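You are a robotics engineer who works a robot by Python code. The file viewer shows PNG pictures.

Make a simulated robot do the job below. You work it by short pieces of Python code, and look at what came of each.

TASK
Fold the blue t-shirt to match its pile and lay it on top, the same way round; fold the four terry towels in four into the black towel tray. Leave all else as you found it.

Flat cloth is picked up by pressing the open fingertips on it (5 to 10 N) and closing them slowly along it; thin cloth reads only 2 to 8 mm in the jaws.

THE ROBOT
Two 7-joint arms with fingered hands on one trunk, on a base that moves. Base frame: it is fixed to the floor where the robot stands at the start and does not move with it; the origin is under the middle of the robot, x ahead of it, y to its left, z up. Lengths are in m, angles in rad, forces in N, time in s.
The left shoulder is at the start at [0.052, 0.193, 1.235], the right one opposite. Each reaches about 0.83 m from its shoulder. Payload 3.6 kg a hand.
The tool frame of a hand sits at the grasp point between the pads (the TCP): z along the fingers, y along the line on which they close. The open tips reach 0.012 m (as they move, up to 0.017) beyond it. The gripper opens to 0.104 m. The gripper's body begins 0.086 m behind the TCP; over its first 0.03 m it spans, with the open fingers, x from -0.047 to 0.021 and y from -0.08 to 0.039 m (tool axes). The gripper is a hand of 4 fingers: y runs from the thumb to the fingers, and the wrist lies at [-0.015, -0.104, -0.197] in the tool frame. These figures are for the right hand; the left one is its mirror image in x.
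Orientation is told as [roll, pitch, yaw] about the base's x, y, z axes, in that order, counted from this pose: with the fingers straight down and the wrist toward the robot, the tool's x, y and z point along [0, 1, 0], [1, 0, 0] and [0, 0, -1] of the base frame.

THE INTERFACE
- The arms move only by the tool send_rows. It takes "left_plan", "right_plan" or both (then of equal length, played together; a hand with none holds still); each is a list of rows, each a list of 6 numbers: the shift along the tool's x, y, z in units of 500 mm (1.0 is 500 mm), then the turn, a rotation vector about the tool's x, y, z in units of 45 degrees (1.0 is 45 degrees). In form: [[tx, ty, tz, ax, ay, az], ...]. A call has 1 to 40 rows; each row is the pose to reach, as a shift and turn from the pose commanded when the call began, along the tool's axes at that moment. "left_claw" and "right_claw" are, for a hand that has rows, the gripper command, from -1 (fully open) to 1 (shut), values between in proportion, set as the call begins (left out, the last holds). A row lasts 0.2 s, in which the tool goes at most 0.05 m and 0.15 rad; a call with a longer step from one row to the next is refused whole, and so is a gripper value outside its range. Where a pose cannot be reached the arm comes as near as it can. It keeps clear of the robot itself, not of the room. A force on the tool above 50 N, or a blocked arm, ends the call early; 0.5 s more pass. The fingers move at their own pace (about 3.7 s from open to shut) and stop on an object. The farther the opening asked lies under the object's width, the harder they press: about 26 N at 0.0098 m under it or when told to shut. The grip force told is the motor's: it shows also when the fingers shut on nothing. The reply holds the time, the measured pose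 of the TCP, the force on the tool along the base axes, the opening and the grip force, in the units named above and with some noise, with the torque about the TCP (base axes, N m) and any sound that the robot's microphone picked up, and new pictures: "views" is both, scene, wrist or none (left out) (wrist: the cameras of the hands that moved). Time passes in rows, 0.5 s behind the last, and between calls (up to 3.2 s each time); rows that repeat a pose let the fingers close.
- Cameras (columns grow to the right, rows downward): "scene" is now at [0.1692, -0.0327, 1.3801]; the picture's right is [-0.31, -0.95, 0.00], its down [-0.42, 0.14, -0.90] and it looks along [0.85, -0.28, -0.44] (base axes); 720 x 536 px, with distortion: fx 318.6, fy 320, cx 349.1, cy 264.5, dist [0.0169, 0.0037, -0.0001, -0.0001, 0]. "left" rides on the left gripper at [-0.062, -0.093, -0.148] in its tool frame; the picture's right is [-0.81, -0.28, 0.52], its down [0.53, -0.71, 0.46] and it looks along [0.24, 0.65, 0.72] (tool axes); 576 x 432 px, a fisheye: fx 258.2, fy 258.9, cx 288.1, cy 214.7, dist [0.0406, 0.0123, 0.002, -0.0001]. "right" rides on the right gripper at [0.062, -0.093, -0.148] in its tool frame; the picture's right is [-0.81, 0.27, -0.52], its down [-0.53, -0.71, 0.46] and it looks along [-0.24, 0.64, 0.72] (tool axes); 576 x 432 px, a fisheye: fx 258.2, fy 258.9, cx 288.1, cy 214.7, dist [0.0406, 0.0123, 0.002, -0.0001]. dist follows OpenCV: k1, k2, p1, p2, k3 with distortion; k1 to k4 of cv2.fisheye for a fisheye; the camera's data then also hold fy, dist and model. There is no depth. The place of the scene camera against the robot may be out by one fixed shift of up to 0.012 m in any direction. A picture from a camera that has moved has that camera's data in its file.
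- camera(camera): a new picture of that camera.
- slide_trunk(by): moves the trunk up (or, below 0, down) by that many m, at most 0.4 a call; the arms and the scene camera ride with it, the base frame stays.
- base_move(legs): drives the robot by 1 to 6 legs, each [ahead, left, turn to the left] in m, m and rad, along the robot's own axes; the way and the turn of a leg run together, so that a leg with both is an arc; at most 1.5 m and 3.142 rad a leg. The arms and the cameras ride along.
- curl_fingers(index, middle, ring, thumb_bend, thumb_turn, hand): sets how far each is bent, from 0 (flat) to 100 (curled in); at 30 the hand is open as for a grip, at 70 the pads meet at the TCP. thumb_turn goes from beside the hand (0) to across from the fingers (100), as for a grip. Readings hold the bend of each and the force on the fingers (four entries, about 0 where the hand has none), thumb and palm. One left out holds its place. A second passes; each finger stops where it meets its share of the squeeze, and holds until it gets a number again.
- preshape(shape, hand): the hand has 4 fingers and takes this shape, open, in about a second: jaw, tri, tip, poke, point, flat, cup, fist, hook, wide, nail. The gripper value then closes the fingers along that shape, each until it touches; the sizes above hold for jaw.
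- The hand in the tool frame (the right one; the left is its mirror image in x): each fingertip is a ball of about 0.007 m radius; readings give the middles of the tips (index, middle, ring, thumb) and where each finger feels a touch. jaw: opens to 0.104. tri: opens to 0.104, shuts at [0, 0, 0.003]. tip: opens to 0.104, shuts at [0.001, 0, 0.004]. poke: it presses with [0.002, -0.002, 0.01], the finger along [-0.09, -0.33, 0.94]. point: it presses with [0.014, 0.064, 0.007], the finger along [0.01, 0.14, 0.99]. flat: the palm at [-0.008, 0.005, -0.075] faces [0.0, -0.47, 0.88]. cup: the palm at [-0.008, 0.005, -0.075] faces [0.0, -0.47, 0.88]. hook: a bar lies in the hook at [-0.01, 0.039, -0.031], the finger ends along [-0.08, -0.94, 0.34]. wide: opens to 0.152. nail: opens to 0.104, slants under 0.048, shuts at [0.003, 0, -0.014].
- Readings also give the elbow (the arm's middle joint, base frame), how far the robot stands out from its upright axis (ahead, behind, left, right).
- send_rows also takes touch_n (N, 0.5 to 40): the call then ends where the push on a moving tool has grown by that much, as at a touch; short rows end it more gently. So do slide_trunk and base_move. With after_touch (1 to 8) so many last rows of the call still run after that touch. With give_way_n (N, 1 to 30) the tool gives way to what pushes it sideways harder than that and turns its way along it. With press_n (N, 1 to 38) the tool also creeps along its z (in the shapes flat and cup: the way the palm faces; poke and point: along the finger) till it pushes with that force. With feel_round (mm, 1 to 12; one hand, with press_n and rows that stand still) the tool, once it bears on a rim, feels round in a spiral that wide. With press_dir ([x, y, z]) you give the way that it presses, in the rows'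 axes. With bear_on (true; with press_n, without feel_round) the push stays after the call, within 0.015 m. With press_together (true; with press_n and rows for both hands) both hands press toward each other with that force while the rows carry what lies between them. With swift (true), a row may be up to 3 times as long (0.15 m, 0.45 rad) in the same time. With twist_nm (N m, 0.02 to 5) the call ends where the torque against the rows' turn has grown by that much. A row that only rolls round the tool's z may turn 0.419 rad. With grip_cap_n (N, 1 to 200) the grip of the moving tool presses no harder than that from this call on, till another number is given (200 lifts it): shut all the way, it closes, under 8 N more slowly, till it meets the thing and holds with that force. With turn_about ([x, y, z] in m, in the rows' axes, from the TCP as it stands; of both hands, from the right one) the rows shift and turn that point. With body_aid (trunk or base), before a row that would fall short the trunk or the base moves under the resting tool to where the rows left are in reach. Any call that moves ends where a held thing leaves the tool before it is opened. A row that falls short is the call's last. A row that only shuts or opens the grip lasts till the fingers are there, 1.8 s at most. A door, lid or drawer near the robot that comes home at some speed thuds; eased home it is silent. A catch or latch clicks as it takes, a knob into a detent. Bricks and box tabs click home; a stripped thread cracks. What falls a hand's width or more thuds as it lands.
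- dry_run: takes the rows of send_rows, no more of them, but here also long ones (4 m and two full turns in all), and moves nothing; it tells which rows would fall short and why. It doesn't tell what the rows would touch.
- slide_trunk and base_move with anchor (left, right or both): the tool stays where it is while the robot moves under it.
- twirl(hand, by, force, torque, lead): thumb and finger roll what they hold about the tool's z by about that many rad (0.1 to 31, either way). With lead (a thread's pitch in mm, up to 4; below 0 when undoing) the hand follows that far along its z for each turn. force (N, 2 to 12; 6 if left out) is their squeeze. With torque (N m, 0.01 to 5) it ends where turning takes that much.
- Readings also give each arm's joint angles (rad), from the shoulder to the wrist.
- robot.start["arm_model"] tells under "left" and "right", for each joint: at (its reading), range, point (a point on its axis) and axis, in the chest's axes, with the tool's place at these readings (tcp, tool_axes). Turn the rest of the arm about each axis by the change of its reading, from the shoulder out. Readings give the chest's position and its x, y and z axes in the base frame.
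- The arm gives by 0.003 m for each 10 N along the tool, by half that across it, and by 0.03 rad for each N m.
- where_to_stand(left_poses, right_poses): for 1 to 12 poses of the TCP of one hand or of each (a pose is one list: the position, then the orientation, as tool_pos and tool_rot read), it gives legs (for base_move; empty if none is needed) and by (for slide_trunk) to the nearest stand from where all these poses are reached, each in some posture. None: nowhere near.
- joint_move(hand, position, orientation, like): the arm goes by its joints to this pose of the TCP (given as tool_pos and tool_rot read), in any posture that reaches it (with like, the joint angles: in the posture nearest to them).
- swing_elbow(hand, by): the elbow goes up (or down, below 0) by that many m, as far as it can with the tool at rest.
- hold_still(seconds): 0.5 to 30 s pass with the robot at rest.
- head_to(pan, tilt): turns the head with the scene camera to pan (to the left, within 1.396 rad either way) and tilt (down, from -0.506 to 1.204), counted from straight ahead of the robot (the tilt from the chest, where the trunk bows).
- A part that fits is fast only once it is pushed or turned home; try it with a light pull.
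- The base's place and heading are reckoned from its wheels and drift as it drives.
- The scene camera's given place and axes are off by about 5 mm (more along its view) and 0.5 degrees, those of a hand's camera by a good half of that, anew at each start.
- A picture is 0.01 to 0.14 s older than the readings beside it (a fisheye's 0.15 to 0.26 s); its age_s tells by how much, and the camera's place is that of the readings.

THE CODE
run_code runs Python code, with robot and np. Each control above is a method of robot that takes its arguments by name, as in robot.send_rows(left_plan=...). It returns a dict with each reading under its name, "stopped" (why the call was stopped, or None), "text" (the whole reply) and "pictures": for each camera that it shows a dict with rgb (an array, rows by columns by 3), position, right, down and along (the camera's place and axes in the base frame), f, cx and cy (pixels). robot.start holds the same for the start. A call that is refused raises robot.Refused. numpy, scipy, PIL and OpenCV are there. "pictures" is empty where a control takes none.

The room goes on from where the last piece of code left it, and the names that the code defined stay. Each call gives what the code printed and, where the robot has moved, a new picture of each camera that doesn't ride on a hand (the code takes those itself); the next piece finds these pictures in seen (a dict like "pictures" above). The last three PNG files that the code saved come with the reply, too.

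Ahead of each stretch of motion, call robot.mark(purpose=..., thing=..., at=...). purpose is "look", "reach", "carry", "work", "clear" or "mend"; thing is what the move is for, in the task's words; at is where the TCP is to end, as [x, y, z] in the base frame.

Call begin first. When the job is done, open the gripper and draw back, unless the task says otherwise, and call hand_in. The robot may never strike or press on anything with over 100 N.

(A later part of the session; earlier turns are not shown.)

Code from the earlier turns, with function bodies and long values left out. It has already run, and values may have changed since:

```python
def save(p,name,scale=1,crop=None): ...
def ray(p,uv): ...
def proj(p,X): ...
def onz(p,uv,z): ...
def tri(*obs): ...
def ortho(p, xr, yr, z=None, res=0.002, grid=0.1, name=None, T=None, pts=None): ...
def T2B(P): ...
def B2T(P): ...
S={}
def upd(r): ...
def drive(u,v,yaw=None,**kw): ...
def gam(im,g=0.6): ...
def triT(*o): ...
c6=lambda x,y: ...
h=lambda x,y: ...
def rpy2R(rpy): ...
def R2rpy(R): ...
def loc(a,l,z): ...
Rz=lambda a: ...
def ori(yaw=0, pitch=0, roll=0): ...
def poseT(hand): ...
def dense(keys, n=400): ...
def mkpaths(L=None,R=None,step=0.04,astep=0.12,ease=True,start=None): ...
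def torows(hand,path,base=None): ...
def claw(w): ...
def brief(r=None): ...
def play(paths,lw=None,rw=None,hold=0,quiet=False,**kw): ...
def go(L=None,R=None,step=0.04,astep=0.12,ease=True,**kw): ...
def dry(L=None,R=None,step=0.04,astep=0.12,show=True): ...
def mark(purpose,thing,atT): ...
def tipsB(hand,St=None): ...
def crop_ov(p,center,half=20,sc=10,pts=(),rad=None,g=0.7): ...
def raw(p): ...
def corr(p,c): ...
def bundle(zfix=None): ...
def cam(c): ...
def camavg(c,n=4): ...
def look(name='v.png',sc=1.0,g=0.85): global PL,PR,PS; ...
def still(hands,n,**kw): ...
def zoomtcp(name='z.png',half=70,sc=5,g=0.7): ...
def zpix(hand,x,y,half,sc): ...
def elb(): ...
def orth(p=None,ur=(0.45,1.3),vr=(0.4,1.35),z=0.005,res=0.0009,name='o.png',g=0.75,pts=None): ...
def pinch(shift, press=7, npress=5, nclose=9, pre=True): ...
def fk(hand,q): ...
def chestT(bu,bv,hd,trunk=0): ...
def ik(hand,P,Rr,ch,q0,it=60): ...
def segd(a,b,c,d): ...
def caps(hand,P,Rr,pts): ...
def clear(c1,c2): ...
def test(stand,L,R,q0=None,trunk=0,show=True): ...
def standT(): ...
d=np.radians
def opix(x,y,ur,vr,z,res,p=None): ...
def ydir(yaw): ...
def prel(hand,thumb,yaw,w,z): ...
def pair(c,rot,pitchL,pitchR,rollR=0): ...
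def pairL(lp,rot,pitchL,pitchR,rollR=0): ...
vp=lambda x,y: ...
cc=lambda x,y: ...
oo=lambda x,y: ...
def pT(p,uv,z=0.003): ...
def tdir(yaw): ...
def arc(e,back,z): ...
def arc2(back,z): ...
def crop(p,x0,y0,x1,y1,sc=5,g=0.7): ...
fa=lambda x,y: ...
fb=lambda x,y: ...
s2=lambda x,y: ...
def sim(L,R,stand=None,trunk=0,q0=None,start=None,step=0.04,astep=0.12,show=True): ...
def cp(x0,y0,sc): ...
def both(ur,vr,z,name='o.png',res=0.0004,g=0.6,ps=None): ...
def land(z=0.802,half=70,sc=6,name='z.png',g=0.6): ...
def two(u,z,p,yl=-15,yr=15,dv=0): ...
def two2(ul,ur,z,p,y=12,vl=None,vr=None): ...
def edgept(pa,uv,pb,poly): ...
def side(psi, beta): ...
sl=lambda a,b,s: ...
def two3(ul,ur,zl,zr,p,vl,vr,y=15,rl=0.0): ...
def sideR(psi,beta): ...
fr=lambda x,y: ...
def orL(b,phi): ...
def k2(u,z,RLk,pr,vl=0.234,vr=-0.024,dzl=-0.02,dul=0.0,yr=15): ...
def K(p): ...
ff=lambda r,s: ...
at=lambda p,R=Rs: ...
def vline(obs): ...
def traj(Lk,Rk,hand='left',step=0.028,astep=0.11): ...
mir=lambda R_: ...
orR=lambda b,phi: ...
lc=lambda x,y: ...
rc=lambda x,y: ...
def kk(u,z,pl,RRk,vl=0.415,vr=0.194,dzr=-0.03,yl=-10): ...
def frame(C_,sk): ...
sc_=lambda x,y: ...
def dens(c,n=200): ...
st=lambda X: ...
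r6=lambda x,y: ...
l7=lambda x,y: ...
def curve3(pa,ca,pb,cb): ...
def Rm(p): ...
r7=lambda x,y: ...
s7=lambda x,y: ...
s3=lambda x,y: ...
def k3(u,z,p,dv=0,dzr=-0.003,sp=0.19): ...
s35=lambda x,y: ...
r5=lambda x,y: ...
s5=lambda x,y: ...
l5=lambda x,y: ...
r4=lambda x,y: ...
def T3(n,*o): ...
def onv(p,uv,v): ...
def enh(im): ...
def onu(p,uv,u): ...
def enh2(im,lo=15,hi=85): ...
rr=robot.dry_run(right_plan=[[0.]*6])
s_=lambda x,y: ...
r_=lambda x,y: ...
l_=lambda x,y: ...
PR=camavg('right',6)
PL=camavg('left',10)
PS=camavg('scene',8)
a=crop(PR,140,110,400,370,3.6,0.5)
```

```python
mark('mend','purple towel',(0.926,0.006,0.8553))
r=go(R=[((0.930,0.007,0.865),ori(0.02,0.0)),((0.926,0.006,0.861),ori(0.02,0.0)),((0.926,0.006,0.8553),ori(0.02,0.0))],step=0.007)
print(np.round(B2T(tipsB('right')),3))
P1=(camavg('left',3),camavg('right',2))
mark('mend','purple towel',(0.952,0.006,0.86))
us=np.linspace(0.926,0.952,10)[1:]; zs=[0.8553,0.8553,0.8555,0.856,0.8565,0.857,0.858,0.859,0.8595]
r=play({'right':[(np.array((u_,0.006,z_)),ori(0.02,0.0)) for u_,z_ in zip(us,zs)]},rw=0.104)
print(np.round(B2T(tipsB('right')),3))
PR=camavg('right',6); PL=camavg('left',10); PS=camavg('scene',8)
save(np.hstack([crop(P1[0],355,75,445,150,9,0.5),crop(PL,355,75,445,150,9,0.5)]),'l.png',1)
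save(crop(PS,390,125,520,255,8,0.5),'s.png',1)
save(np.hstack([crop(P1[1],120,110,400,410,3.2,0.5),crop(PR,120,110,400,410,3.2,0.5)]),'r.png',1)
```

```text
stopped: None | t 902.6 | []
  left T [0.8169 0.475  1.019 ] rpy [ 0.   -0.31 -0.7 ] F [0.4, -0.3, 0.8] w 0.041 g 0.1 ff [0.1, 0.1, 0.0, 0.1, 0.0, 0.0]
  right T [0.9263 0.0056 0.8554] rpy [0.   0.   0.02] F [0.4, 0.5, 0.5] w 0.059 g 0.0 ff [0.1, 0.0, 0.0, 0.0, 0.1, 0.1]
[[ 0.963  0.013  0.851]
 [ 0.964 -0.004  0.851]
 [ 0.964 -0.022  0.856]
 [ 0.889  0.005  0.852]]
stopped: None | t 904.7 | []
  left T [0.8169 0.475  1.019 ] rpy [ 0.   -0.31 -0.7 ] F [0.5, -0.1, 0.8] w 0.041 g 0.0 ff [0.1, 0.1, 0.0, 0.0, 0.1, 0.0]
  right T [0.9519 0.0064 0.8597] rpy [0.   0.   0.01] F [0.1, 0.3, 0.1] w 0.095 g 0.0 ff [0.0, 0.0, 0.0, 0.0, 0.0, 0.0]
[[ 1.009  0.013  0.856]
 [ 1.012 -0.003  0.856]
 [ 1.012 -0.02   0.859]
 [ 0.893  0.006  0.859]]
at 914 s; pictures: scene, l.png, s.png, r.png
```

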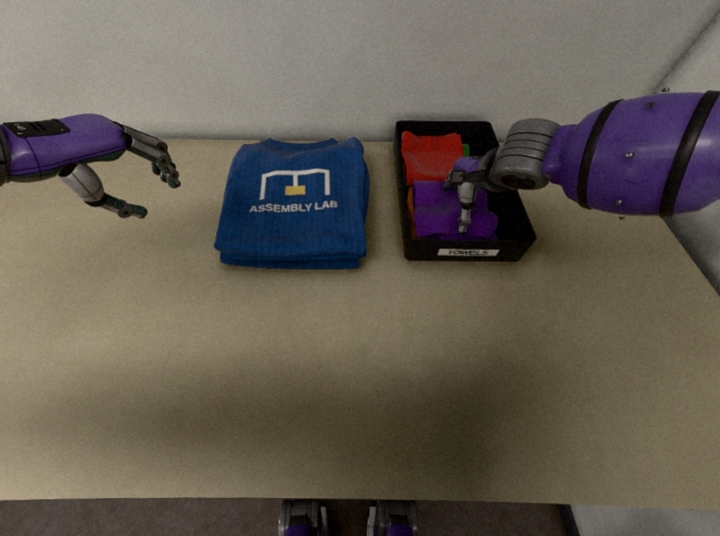

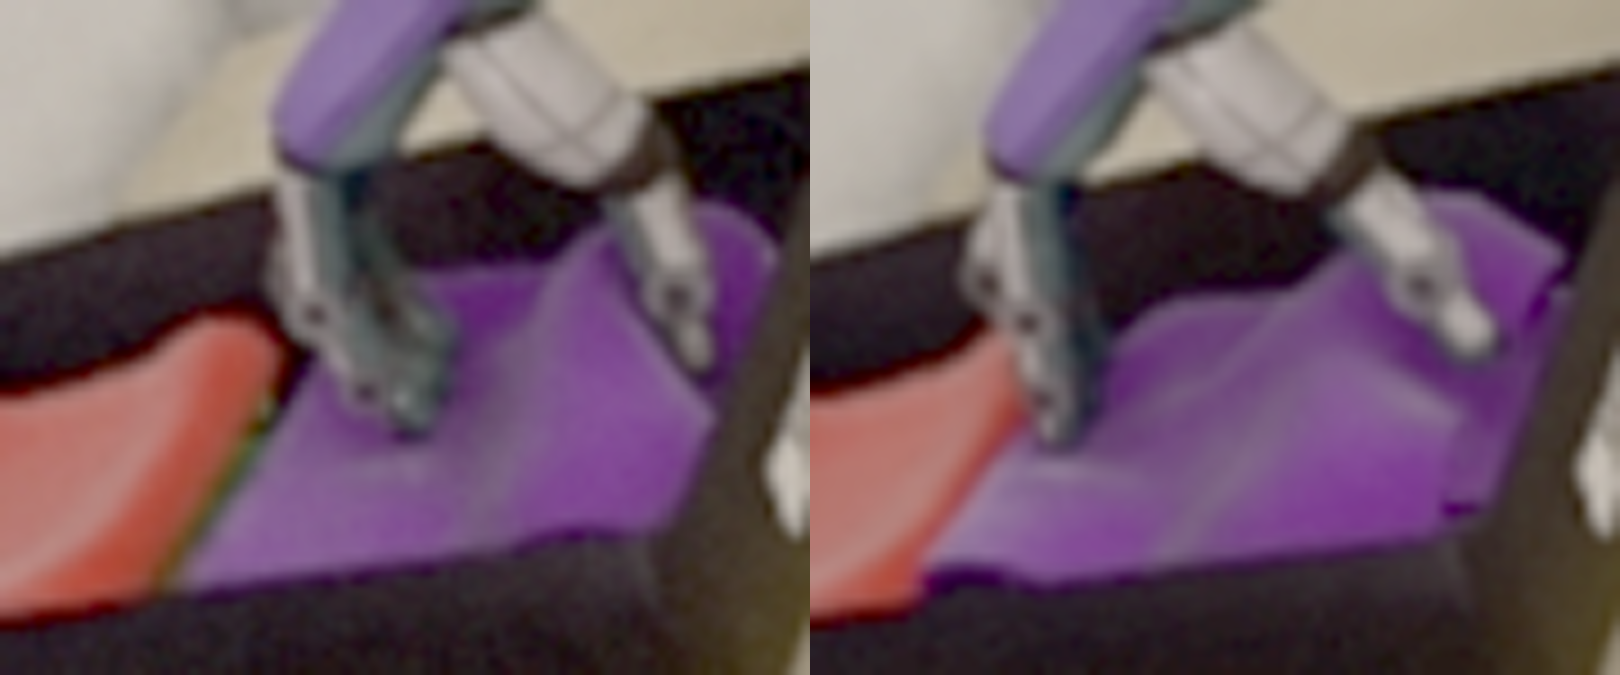

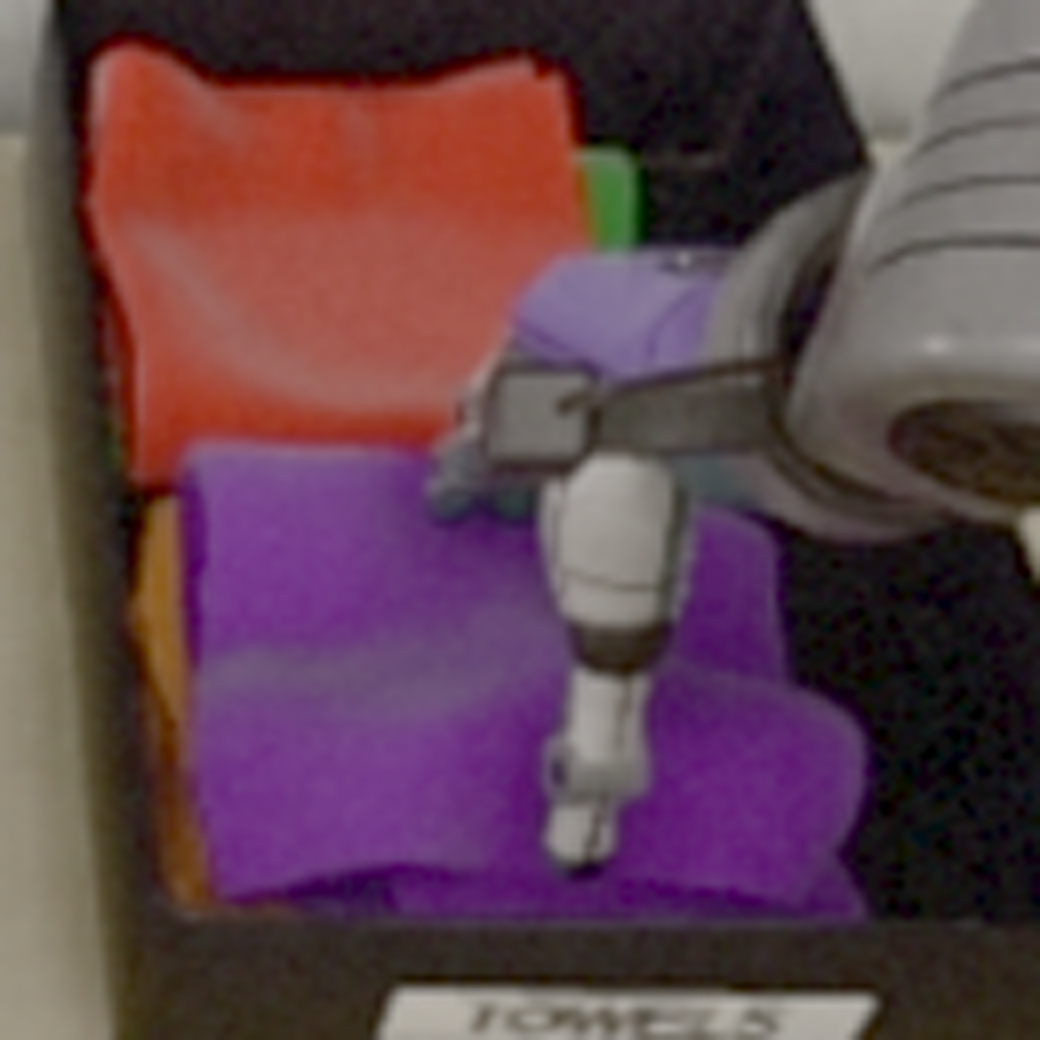

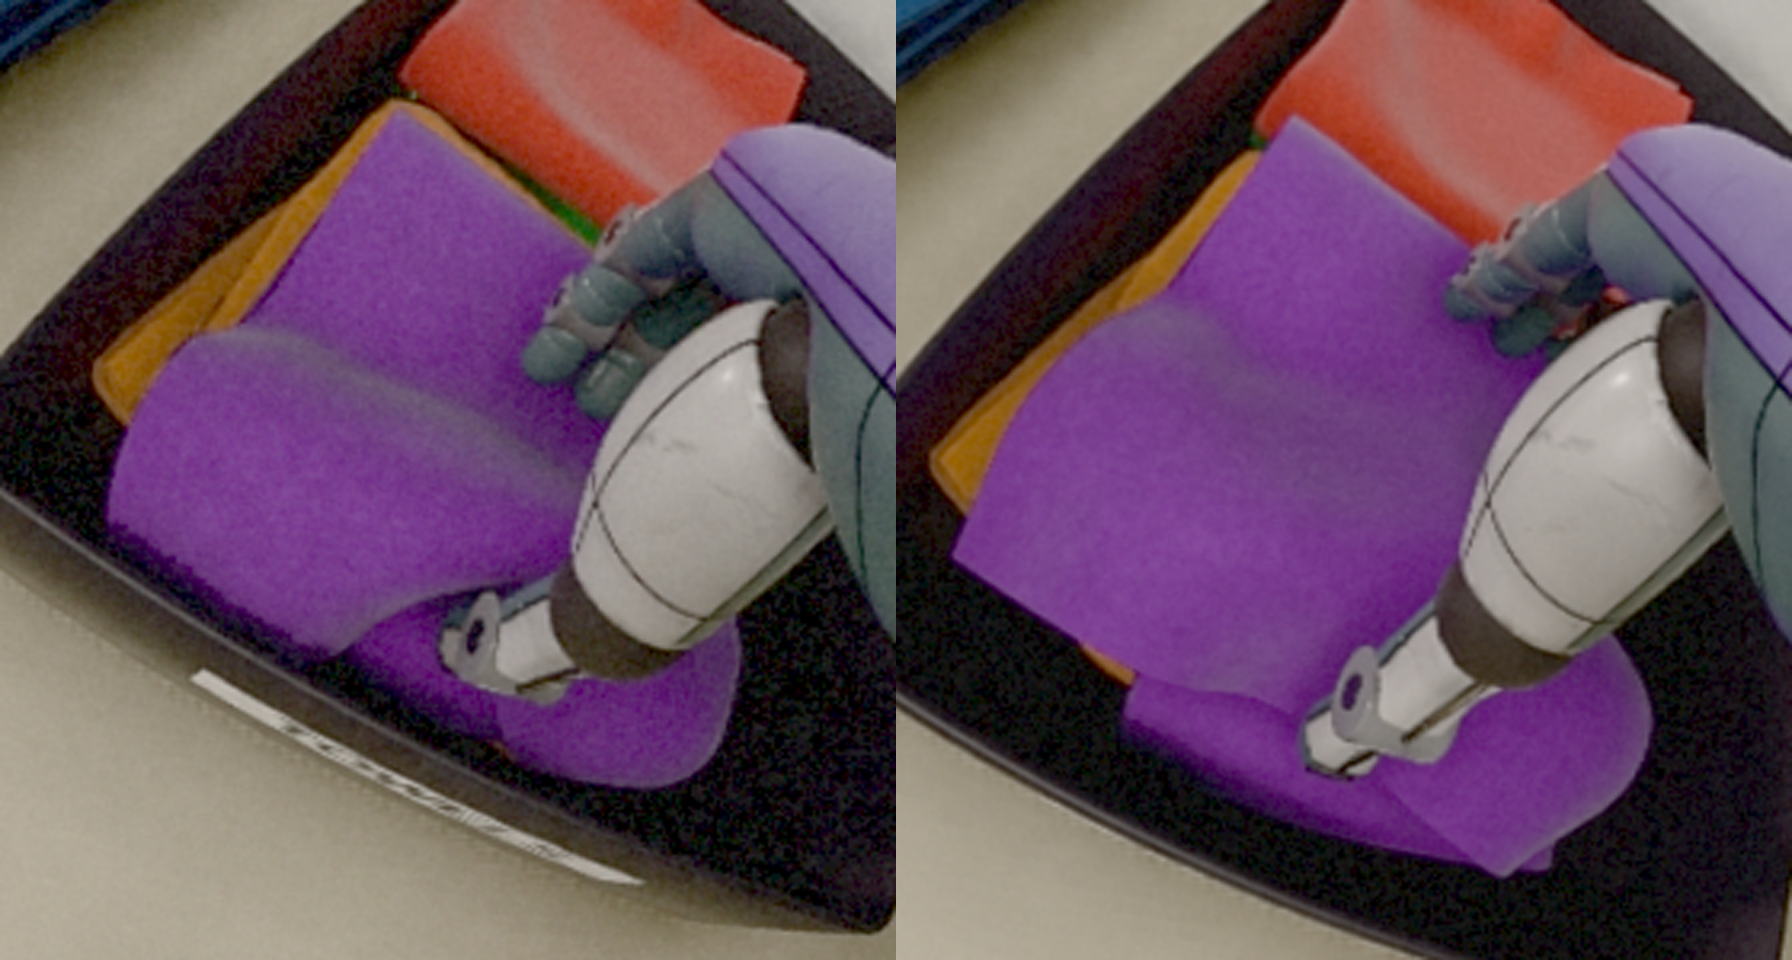

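```python
PR=camavg('right',8); PL=camavg('left',12); PS=camavg('scene',8)
s_=lambda x,y:(390+(x+.5)/8-.5,125+(y+.5)/8-.5); r_=lambda x,y:(120+(x-896+.5)/3.2-.5,110+(y+.5)/3.2-.5); l_=lambda x,y:(355+(x-810+.5)/9-.5,75+(y+.5)/9-.5)
T3('L4 left',(PS,s_(218,898)),(PR,r_(952,555)))
T3('L4 right',(PS,s_(800,905)),(PR,r_(1503,877)),(PL,l_(1565,255)))
T3('hump right',(PS,s_(865,760)),(PR,r_(1652,720)),(PL,l_(1465,190)))
T3('fold left',(PS,s_(188,448)),(PR,r_(1295,118)),(PL,l_(925,575)))
T3('fold right',(PS,s_(770,535)),(PL,l_(1150,305)))
T3('valley right',(PS,s_(785,680)),(PL,l_(1290,290)))
for q in [(1100,645),(1200,690),(1280,705),(1400,795)]: print('edge',np.round(pT(PR,r_(*q),0.044),3))
print('L2',np.round(pT(PR,r_(1122,735),0.03),3),'R',np.round(pT(PR,r_(1552,868),0.022),3))
save(crop(PL,355,75,445,150,12,0.5),'l.png',1)
a=crop(PR,120,130,400,410,3.4,0.5)
save(np.hstack([a,enh2(a)]),'r.png',1)
```

```text
L4 left [0.891 0.087 0.838] 0.3
L4 right [ 0.882 -0.046  0.849] 1.7
hump right [ 0.918 -0.067  0.861] 9.8
fold left [1.026 0.081 0.859] 1.0
fold right [ 1.021 -0.077  0.839] 2.3
valley right [ 0.97  -0.069  0.838] 2.9
edge [0.891 0.054 0.843]
edge [0.892 0.032 0.843]
edge [0.897 0.016 0.843]
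edge [ 0.89  -0.017  0.843]
L2 [0.879 0.04  0.829] R [ 0.892 -0.079  0.821]
at 927 s; pictures: l.png, r.png
```

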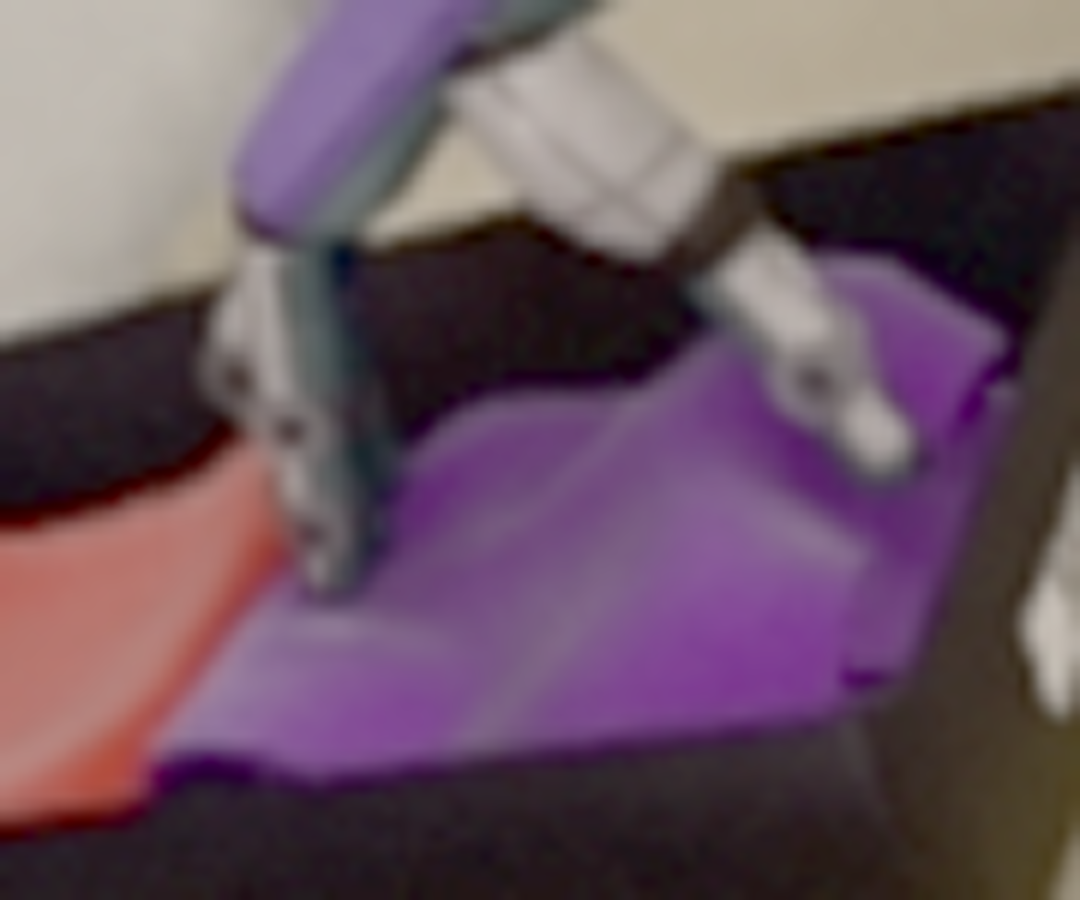

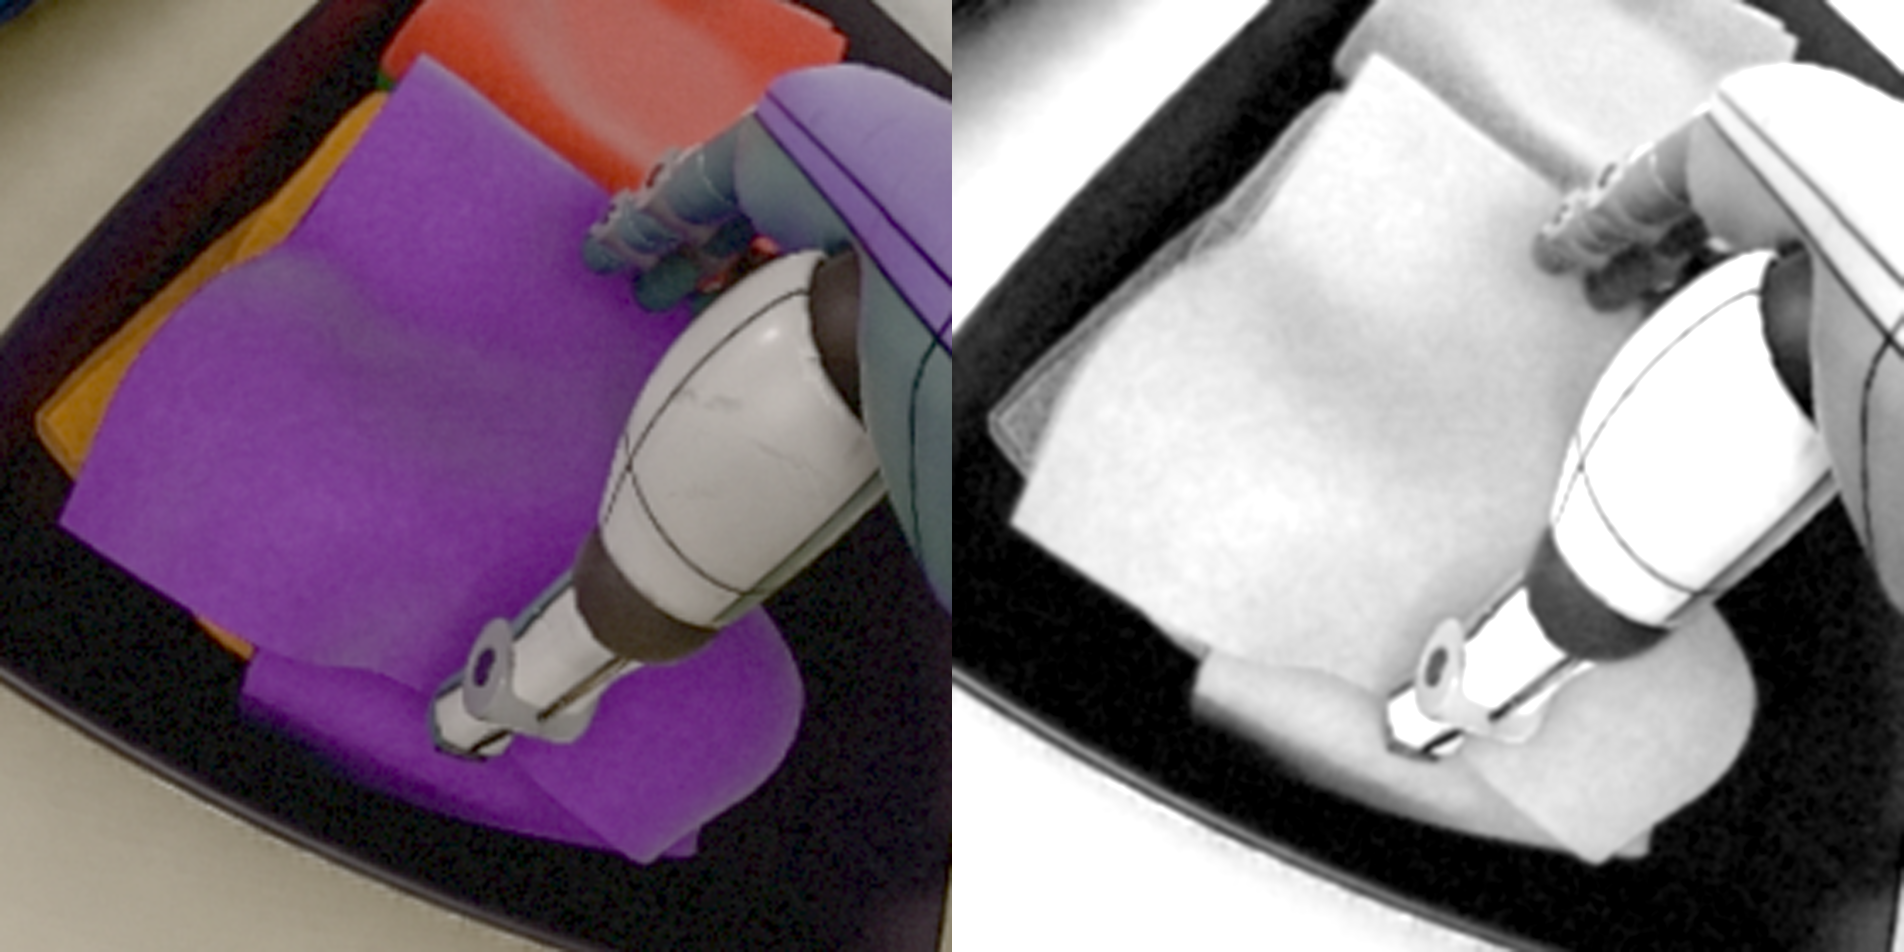

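```python
mark('mend','purple towel',(0.945,-0.03,0.885))
r=go(R=[((0.952,0.006,0.878),ori(0.02,0.05)),((0.945,-0.03,0.885),ori(0.0,0.2))],step=0.012,astep=0.08,rw=0.085)
print(np.round(B2T(tipsB('right')),3))
PR=camavg('right',3); PL=camavg('left',6); PS=camavg('scene',4)
save(crop(PL,355,75,445,150,12,0.5),'l.png',1)
save(crop(PS,390,125,520,255,8,0.5),'s.png',1)
save(crop(PR,100,110,400,410,3.4,0.5),'r.png',1)
```

```text
stopped: None | t 928.5 | []
  left T [0.817  0.4749 1.0189] rpy [ 0.   -0.31 -0.7 ] F [0.7, -0.5, 0.5] w 0.041 g 0.0 ff [0.0, 0.1, 0.0, 0.0, 0.0, 0.1]
  right T [ 0.9456 -0.0303  0.8855] rpy [-0.   0.2  0. ] F [0.3, 0.3, -0.1] w 0.0857 g 0.0 ff [0.1, 0.1, 0.0, 0.0, 0.0, 0.0]
[[ 0.992 -0.025  0.871]
 [ 0.994 -0.04   0.872]
 [ 0.994 -0.058  0.876]
 [ 0.895 -0.03   0.893]]
at 929 s; pictures: scene, l.png, s.png, r.png
```

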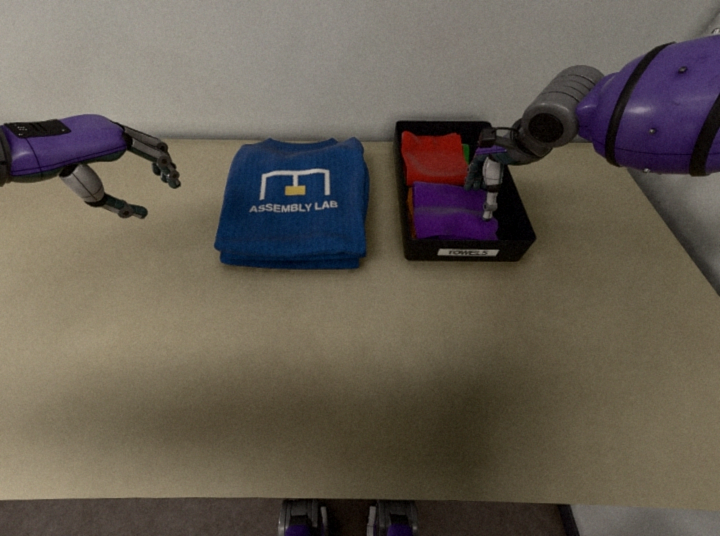

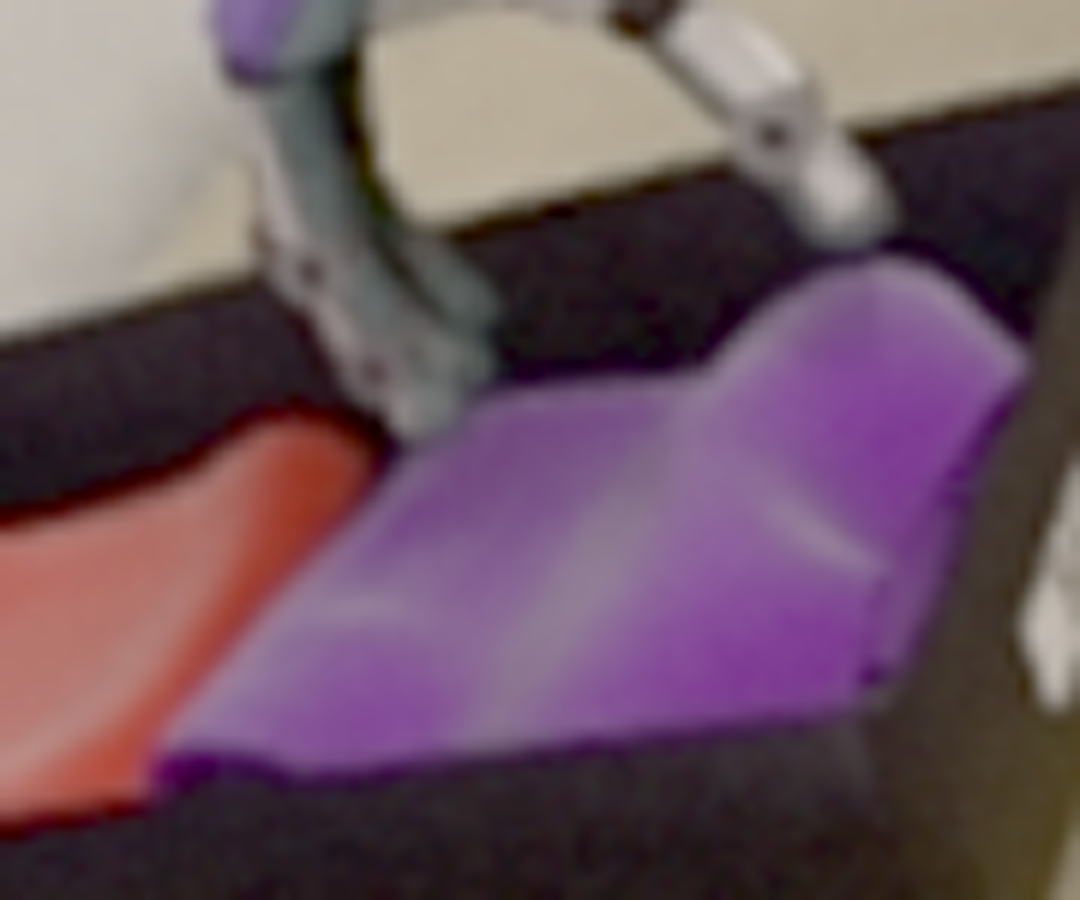

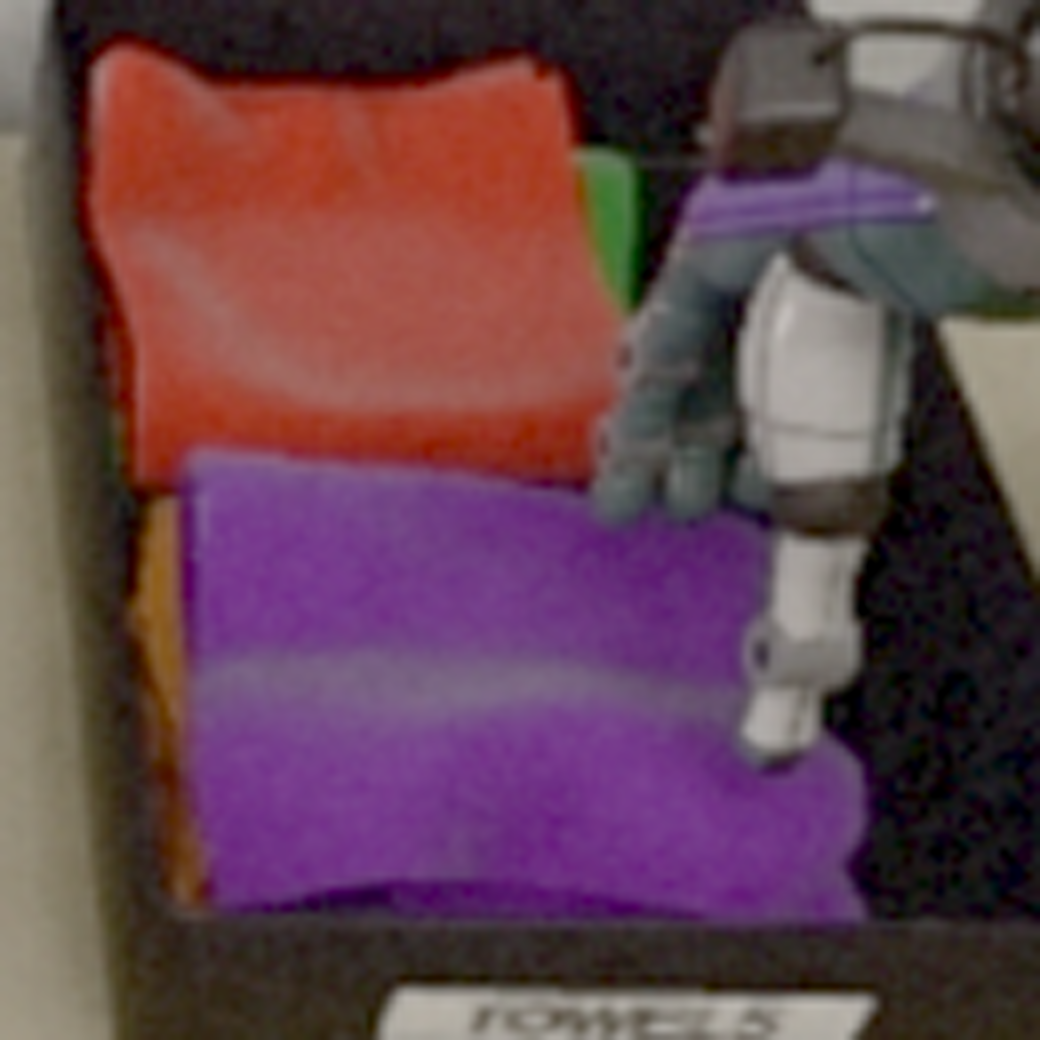

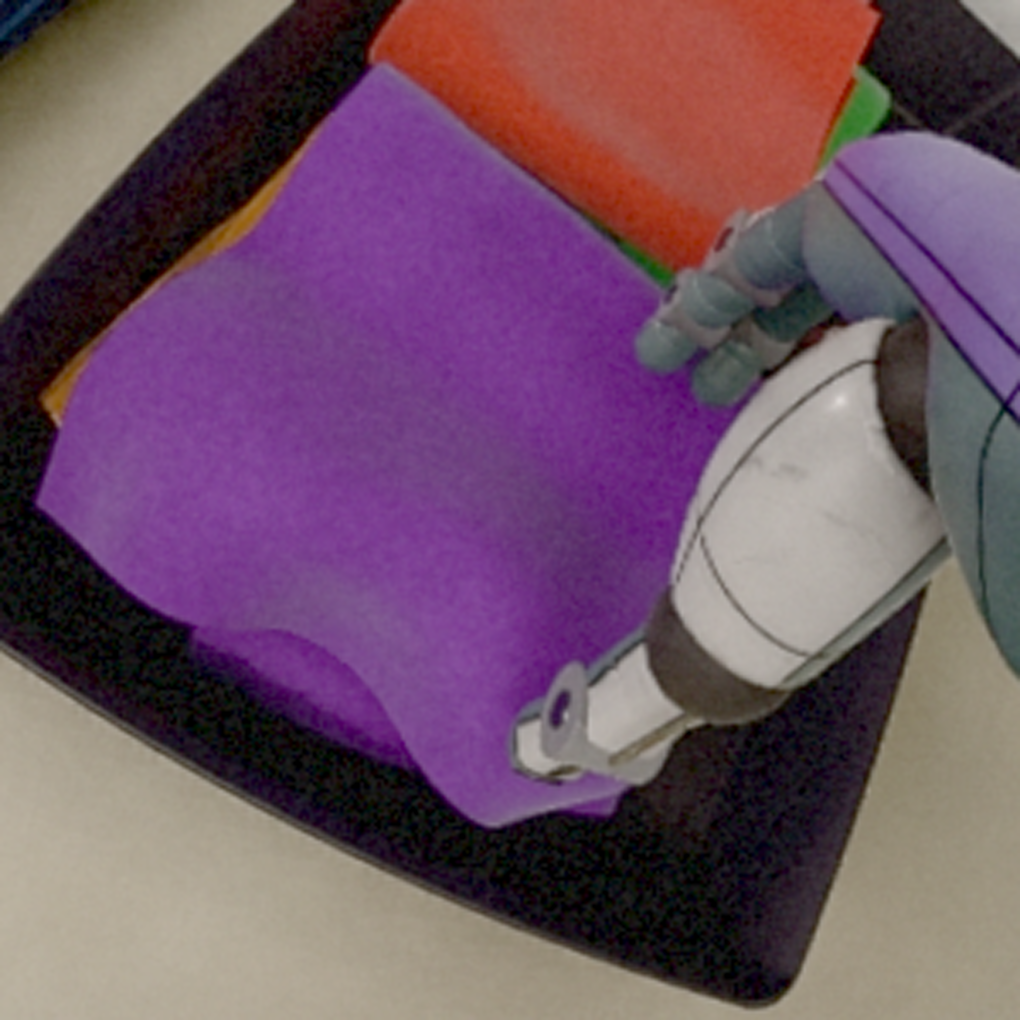

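```python
l_=lambda x,y:(355+(x+.5)/12-.5,75+(y+.5)/12-.5)
for q in [(490,395),(600,375),(700,370),(790,290),(880,258),(1025,355)]: print(q,np.round(onv(PL,l_(*q),-0.068),3))
Ro=ori(0,0.3,0.1)
mark('mend','purple towel',(0.956,-0.03,0.872))
r=go(R=[((0.928,-0.03,0.884),ori(0,0.28,0.08)),((0.923,-0.03,0.878),Ro),((0.923,-0.03,0.869),Ro)],step=0.008,astep=0.06)
print(np.round(B2T(tipsB('right')),3))
r=go(R=[((0.94,-0.03,0.869),Ro),((0.956,-0.03,0.872),Ro)],step=0.005,ease=False)
print(np.round(B2T(tipsB('right')),3))
PR=camavg('right',2); PL=camavg('left',3); PS=camavg('scene',2)
save(crop(PL,355,75,445,150,12,0.5),'l.png',1)
save(crop(PS,390,125,520,255,8,0.5),'s.png',1)
save(crop(PR,100,110,400,410,3.4,0.5),'r.png',1)
```

```text
(490, 395) [ 1.009 -0.068  0.848]
(600, 375) [ 0.982 -0.068  0.847]
(700, 370) [ 0.959 -0.068  0.844]
(790, 290) [ 0.932 -0.068  0.858]
(880, 258) [ 0.911 -0.068  0.861]
(1025, 355) [ 0.889 -0.068  0.834]
stopped: None | t 930.1 | []
  left T [0.8168 0.4751 1.019 ] rpy [ 0.   -0.31 -0.7 ] F [0.4, -0.2, 0.8] w 0.041 g 0.1 ff [0.0, 0.0, 0.0, 0.1, 0.0, 0.0]
  right T [ 0.923  -0.0304  0.8691] rpy [ 0.1  0.3 -0. ] F [0.1, 0.2, 0.3] w 0.0857 g 0.0 ff [0.0, 0.0, 0.0, 0.1, 0.1, 0.0]
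[[ 0.968 -0.024  0.851]
 [ 0.97  -0.04   0.849]
 [ 0.97  -0.058  0.852]
 [ 0.873 -0.03   0.882]]
stopped: None | t 931.9 | []
  left T [0.817  0.4751 1.0189] rpy [ 0.   -0.31 -0.7 ] F [0.5, -0.5, 0.4] w 0.041 g 0.1 ff [0.0, 0.0, 0.0, 0.0, 0.1, 0.0]
  right T [ 0.9552 -0.0297  0.8717] rpy [ 0.1  0.3 -0. ] F [0.0, 0.4, 0.3] w 0.0857 g 0.0 ff [0.0, 0.0, 0.0, 0.0, 0.0, 0.0]
[[ 1.    -0.024  0.853]
 [ 1.    -0.04   0.851]
 [ 1.002 -0.058  0.854]
 [ 0.906 -0.029  0.884]]
at 932 s; pictures: scene, l.png, s.png, r.png
```

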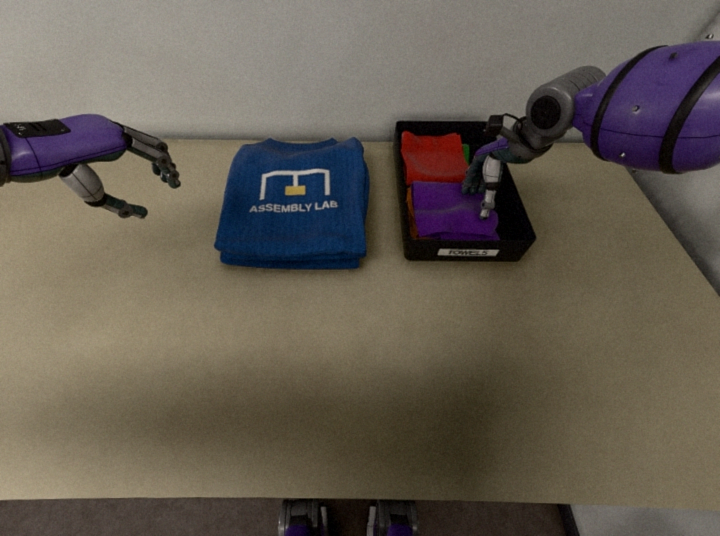

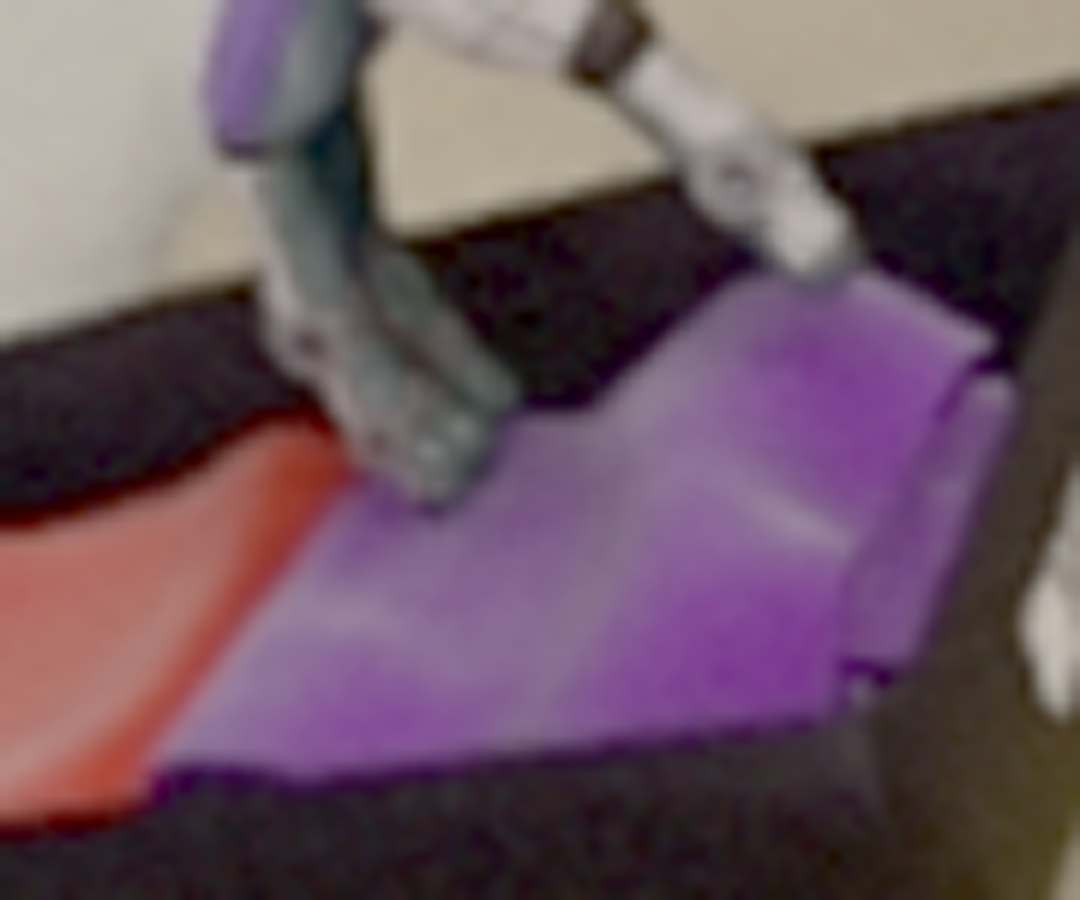

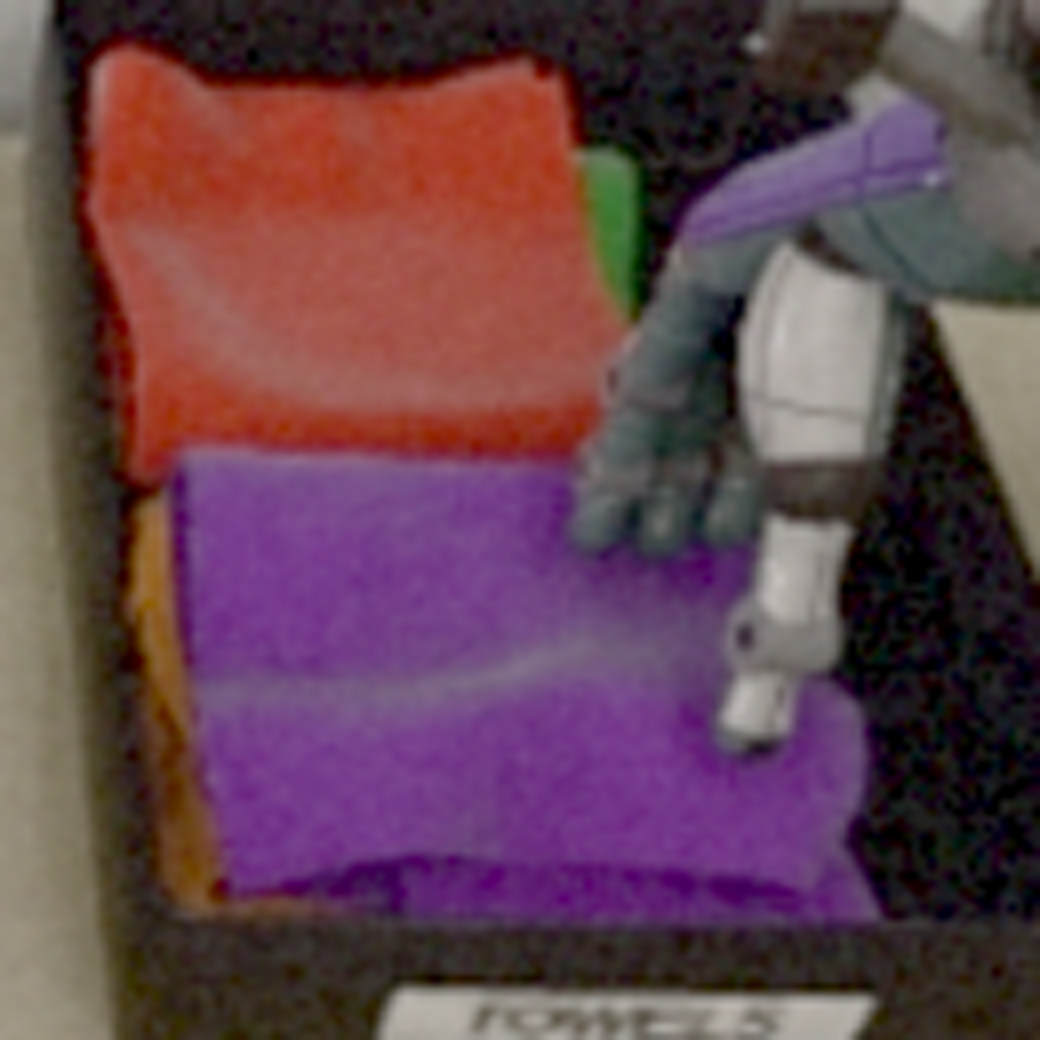

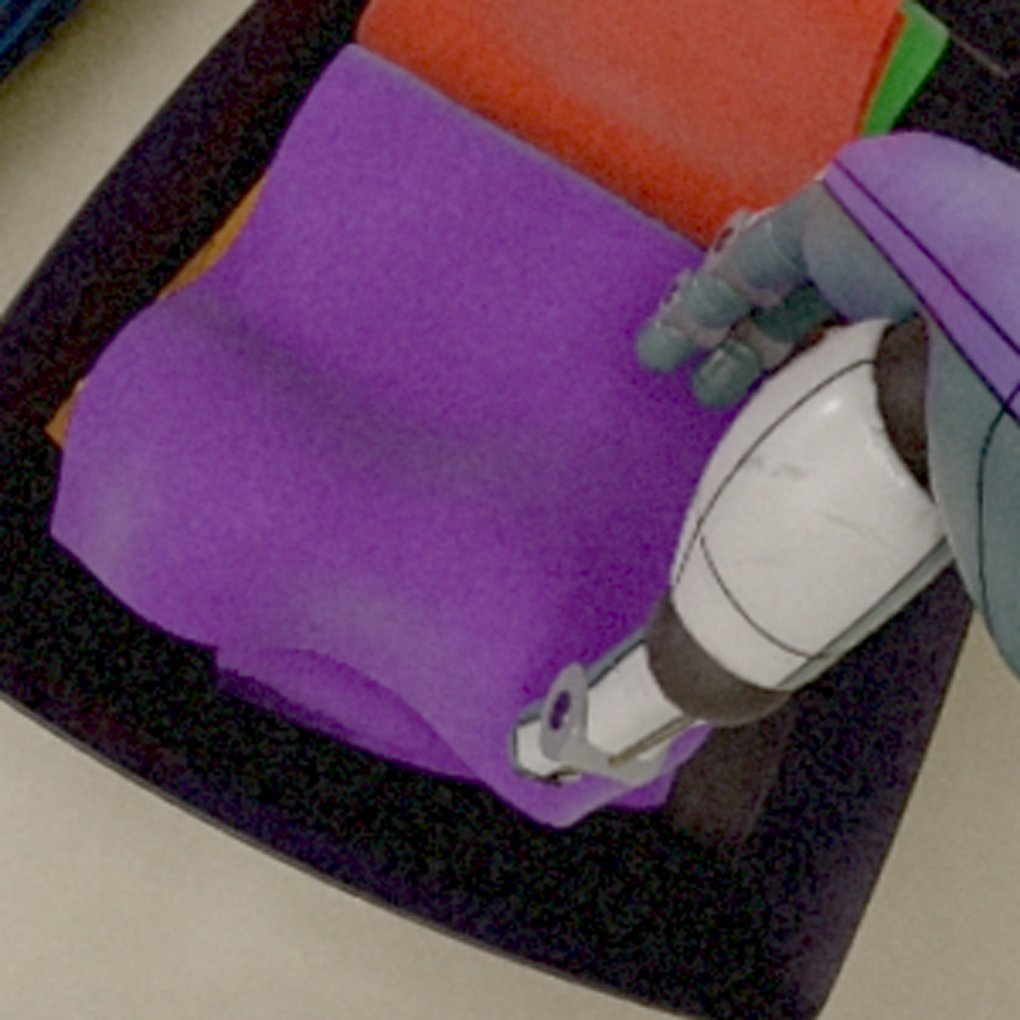

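```python
Rp=[((0.955,-0.03,0.91),ori(0,0.22,0.05)),((0.90,-0.04,0.99),ori(0.1,-0.05)),((0.82,-0.06,1.05),ori(0.25,-0.3))]
Lp=[((0.815,0.48,1.03),ori(d(-36),-0.3)),((0.81,0.49,1.04),ori(d(-30),-0.3)),((0.805,0.50,1.05),ori(d(-22),-0.3))]
t=dry(L=Lp,R=Rp,step=0.03,show=False); print(t[:300])
if t.count('every row')>=1 and 'short' not in t:
    mark('clear','purple towel',(0.82,-0.06,1.05))
    r=go(L=Lp,R=Rp,step=0.025,astep=0.1,lw=0.104,rw=0.104)
    look(sc=1.3)
    save(crop(PS,200,105,550,285,4,0.65),'s.png',1)
```

```text
every row is in reach
stopped: None | t 934.5 | []
  left T [0.8048 0.5002 1.0499] rpy [-0.   -0.3  -0.38] F [0.6, -0.7, 0.7] w 0.0961 g 0.1 ff [0.1, 0.1, 0.0, 0.0, 0.0, 0.1]
  right T [ 0.82   -0.0595  1.0497] rpy [-0.   -0.3   0.25] F [0.6, -0.2, 0.2] w 0.0979 g 0.0 ff [0.1, 0.1, 0.0, 0.0, 0.0, 0.0]
at 938 s; pictures: scene, v.png, s.png
```

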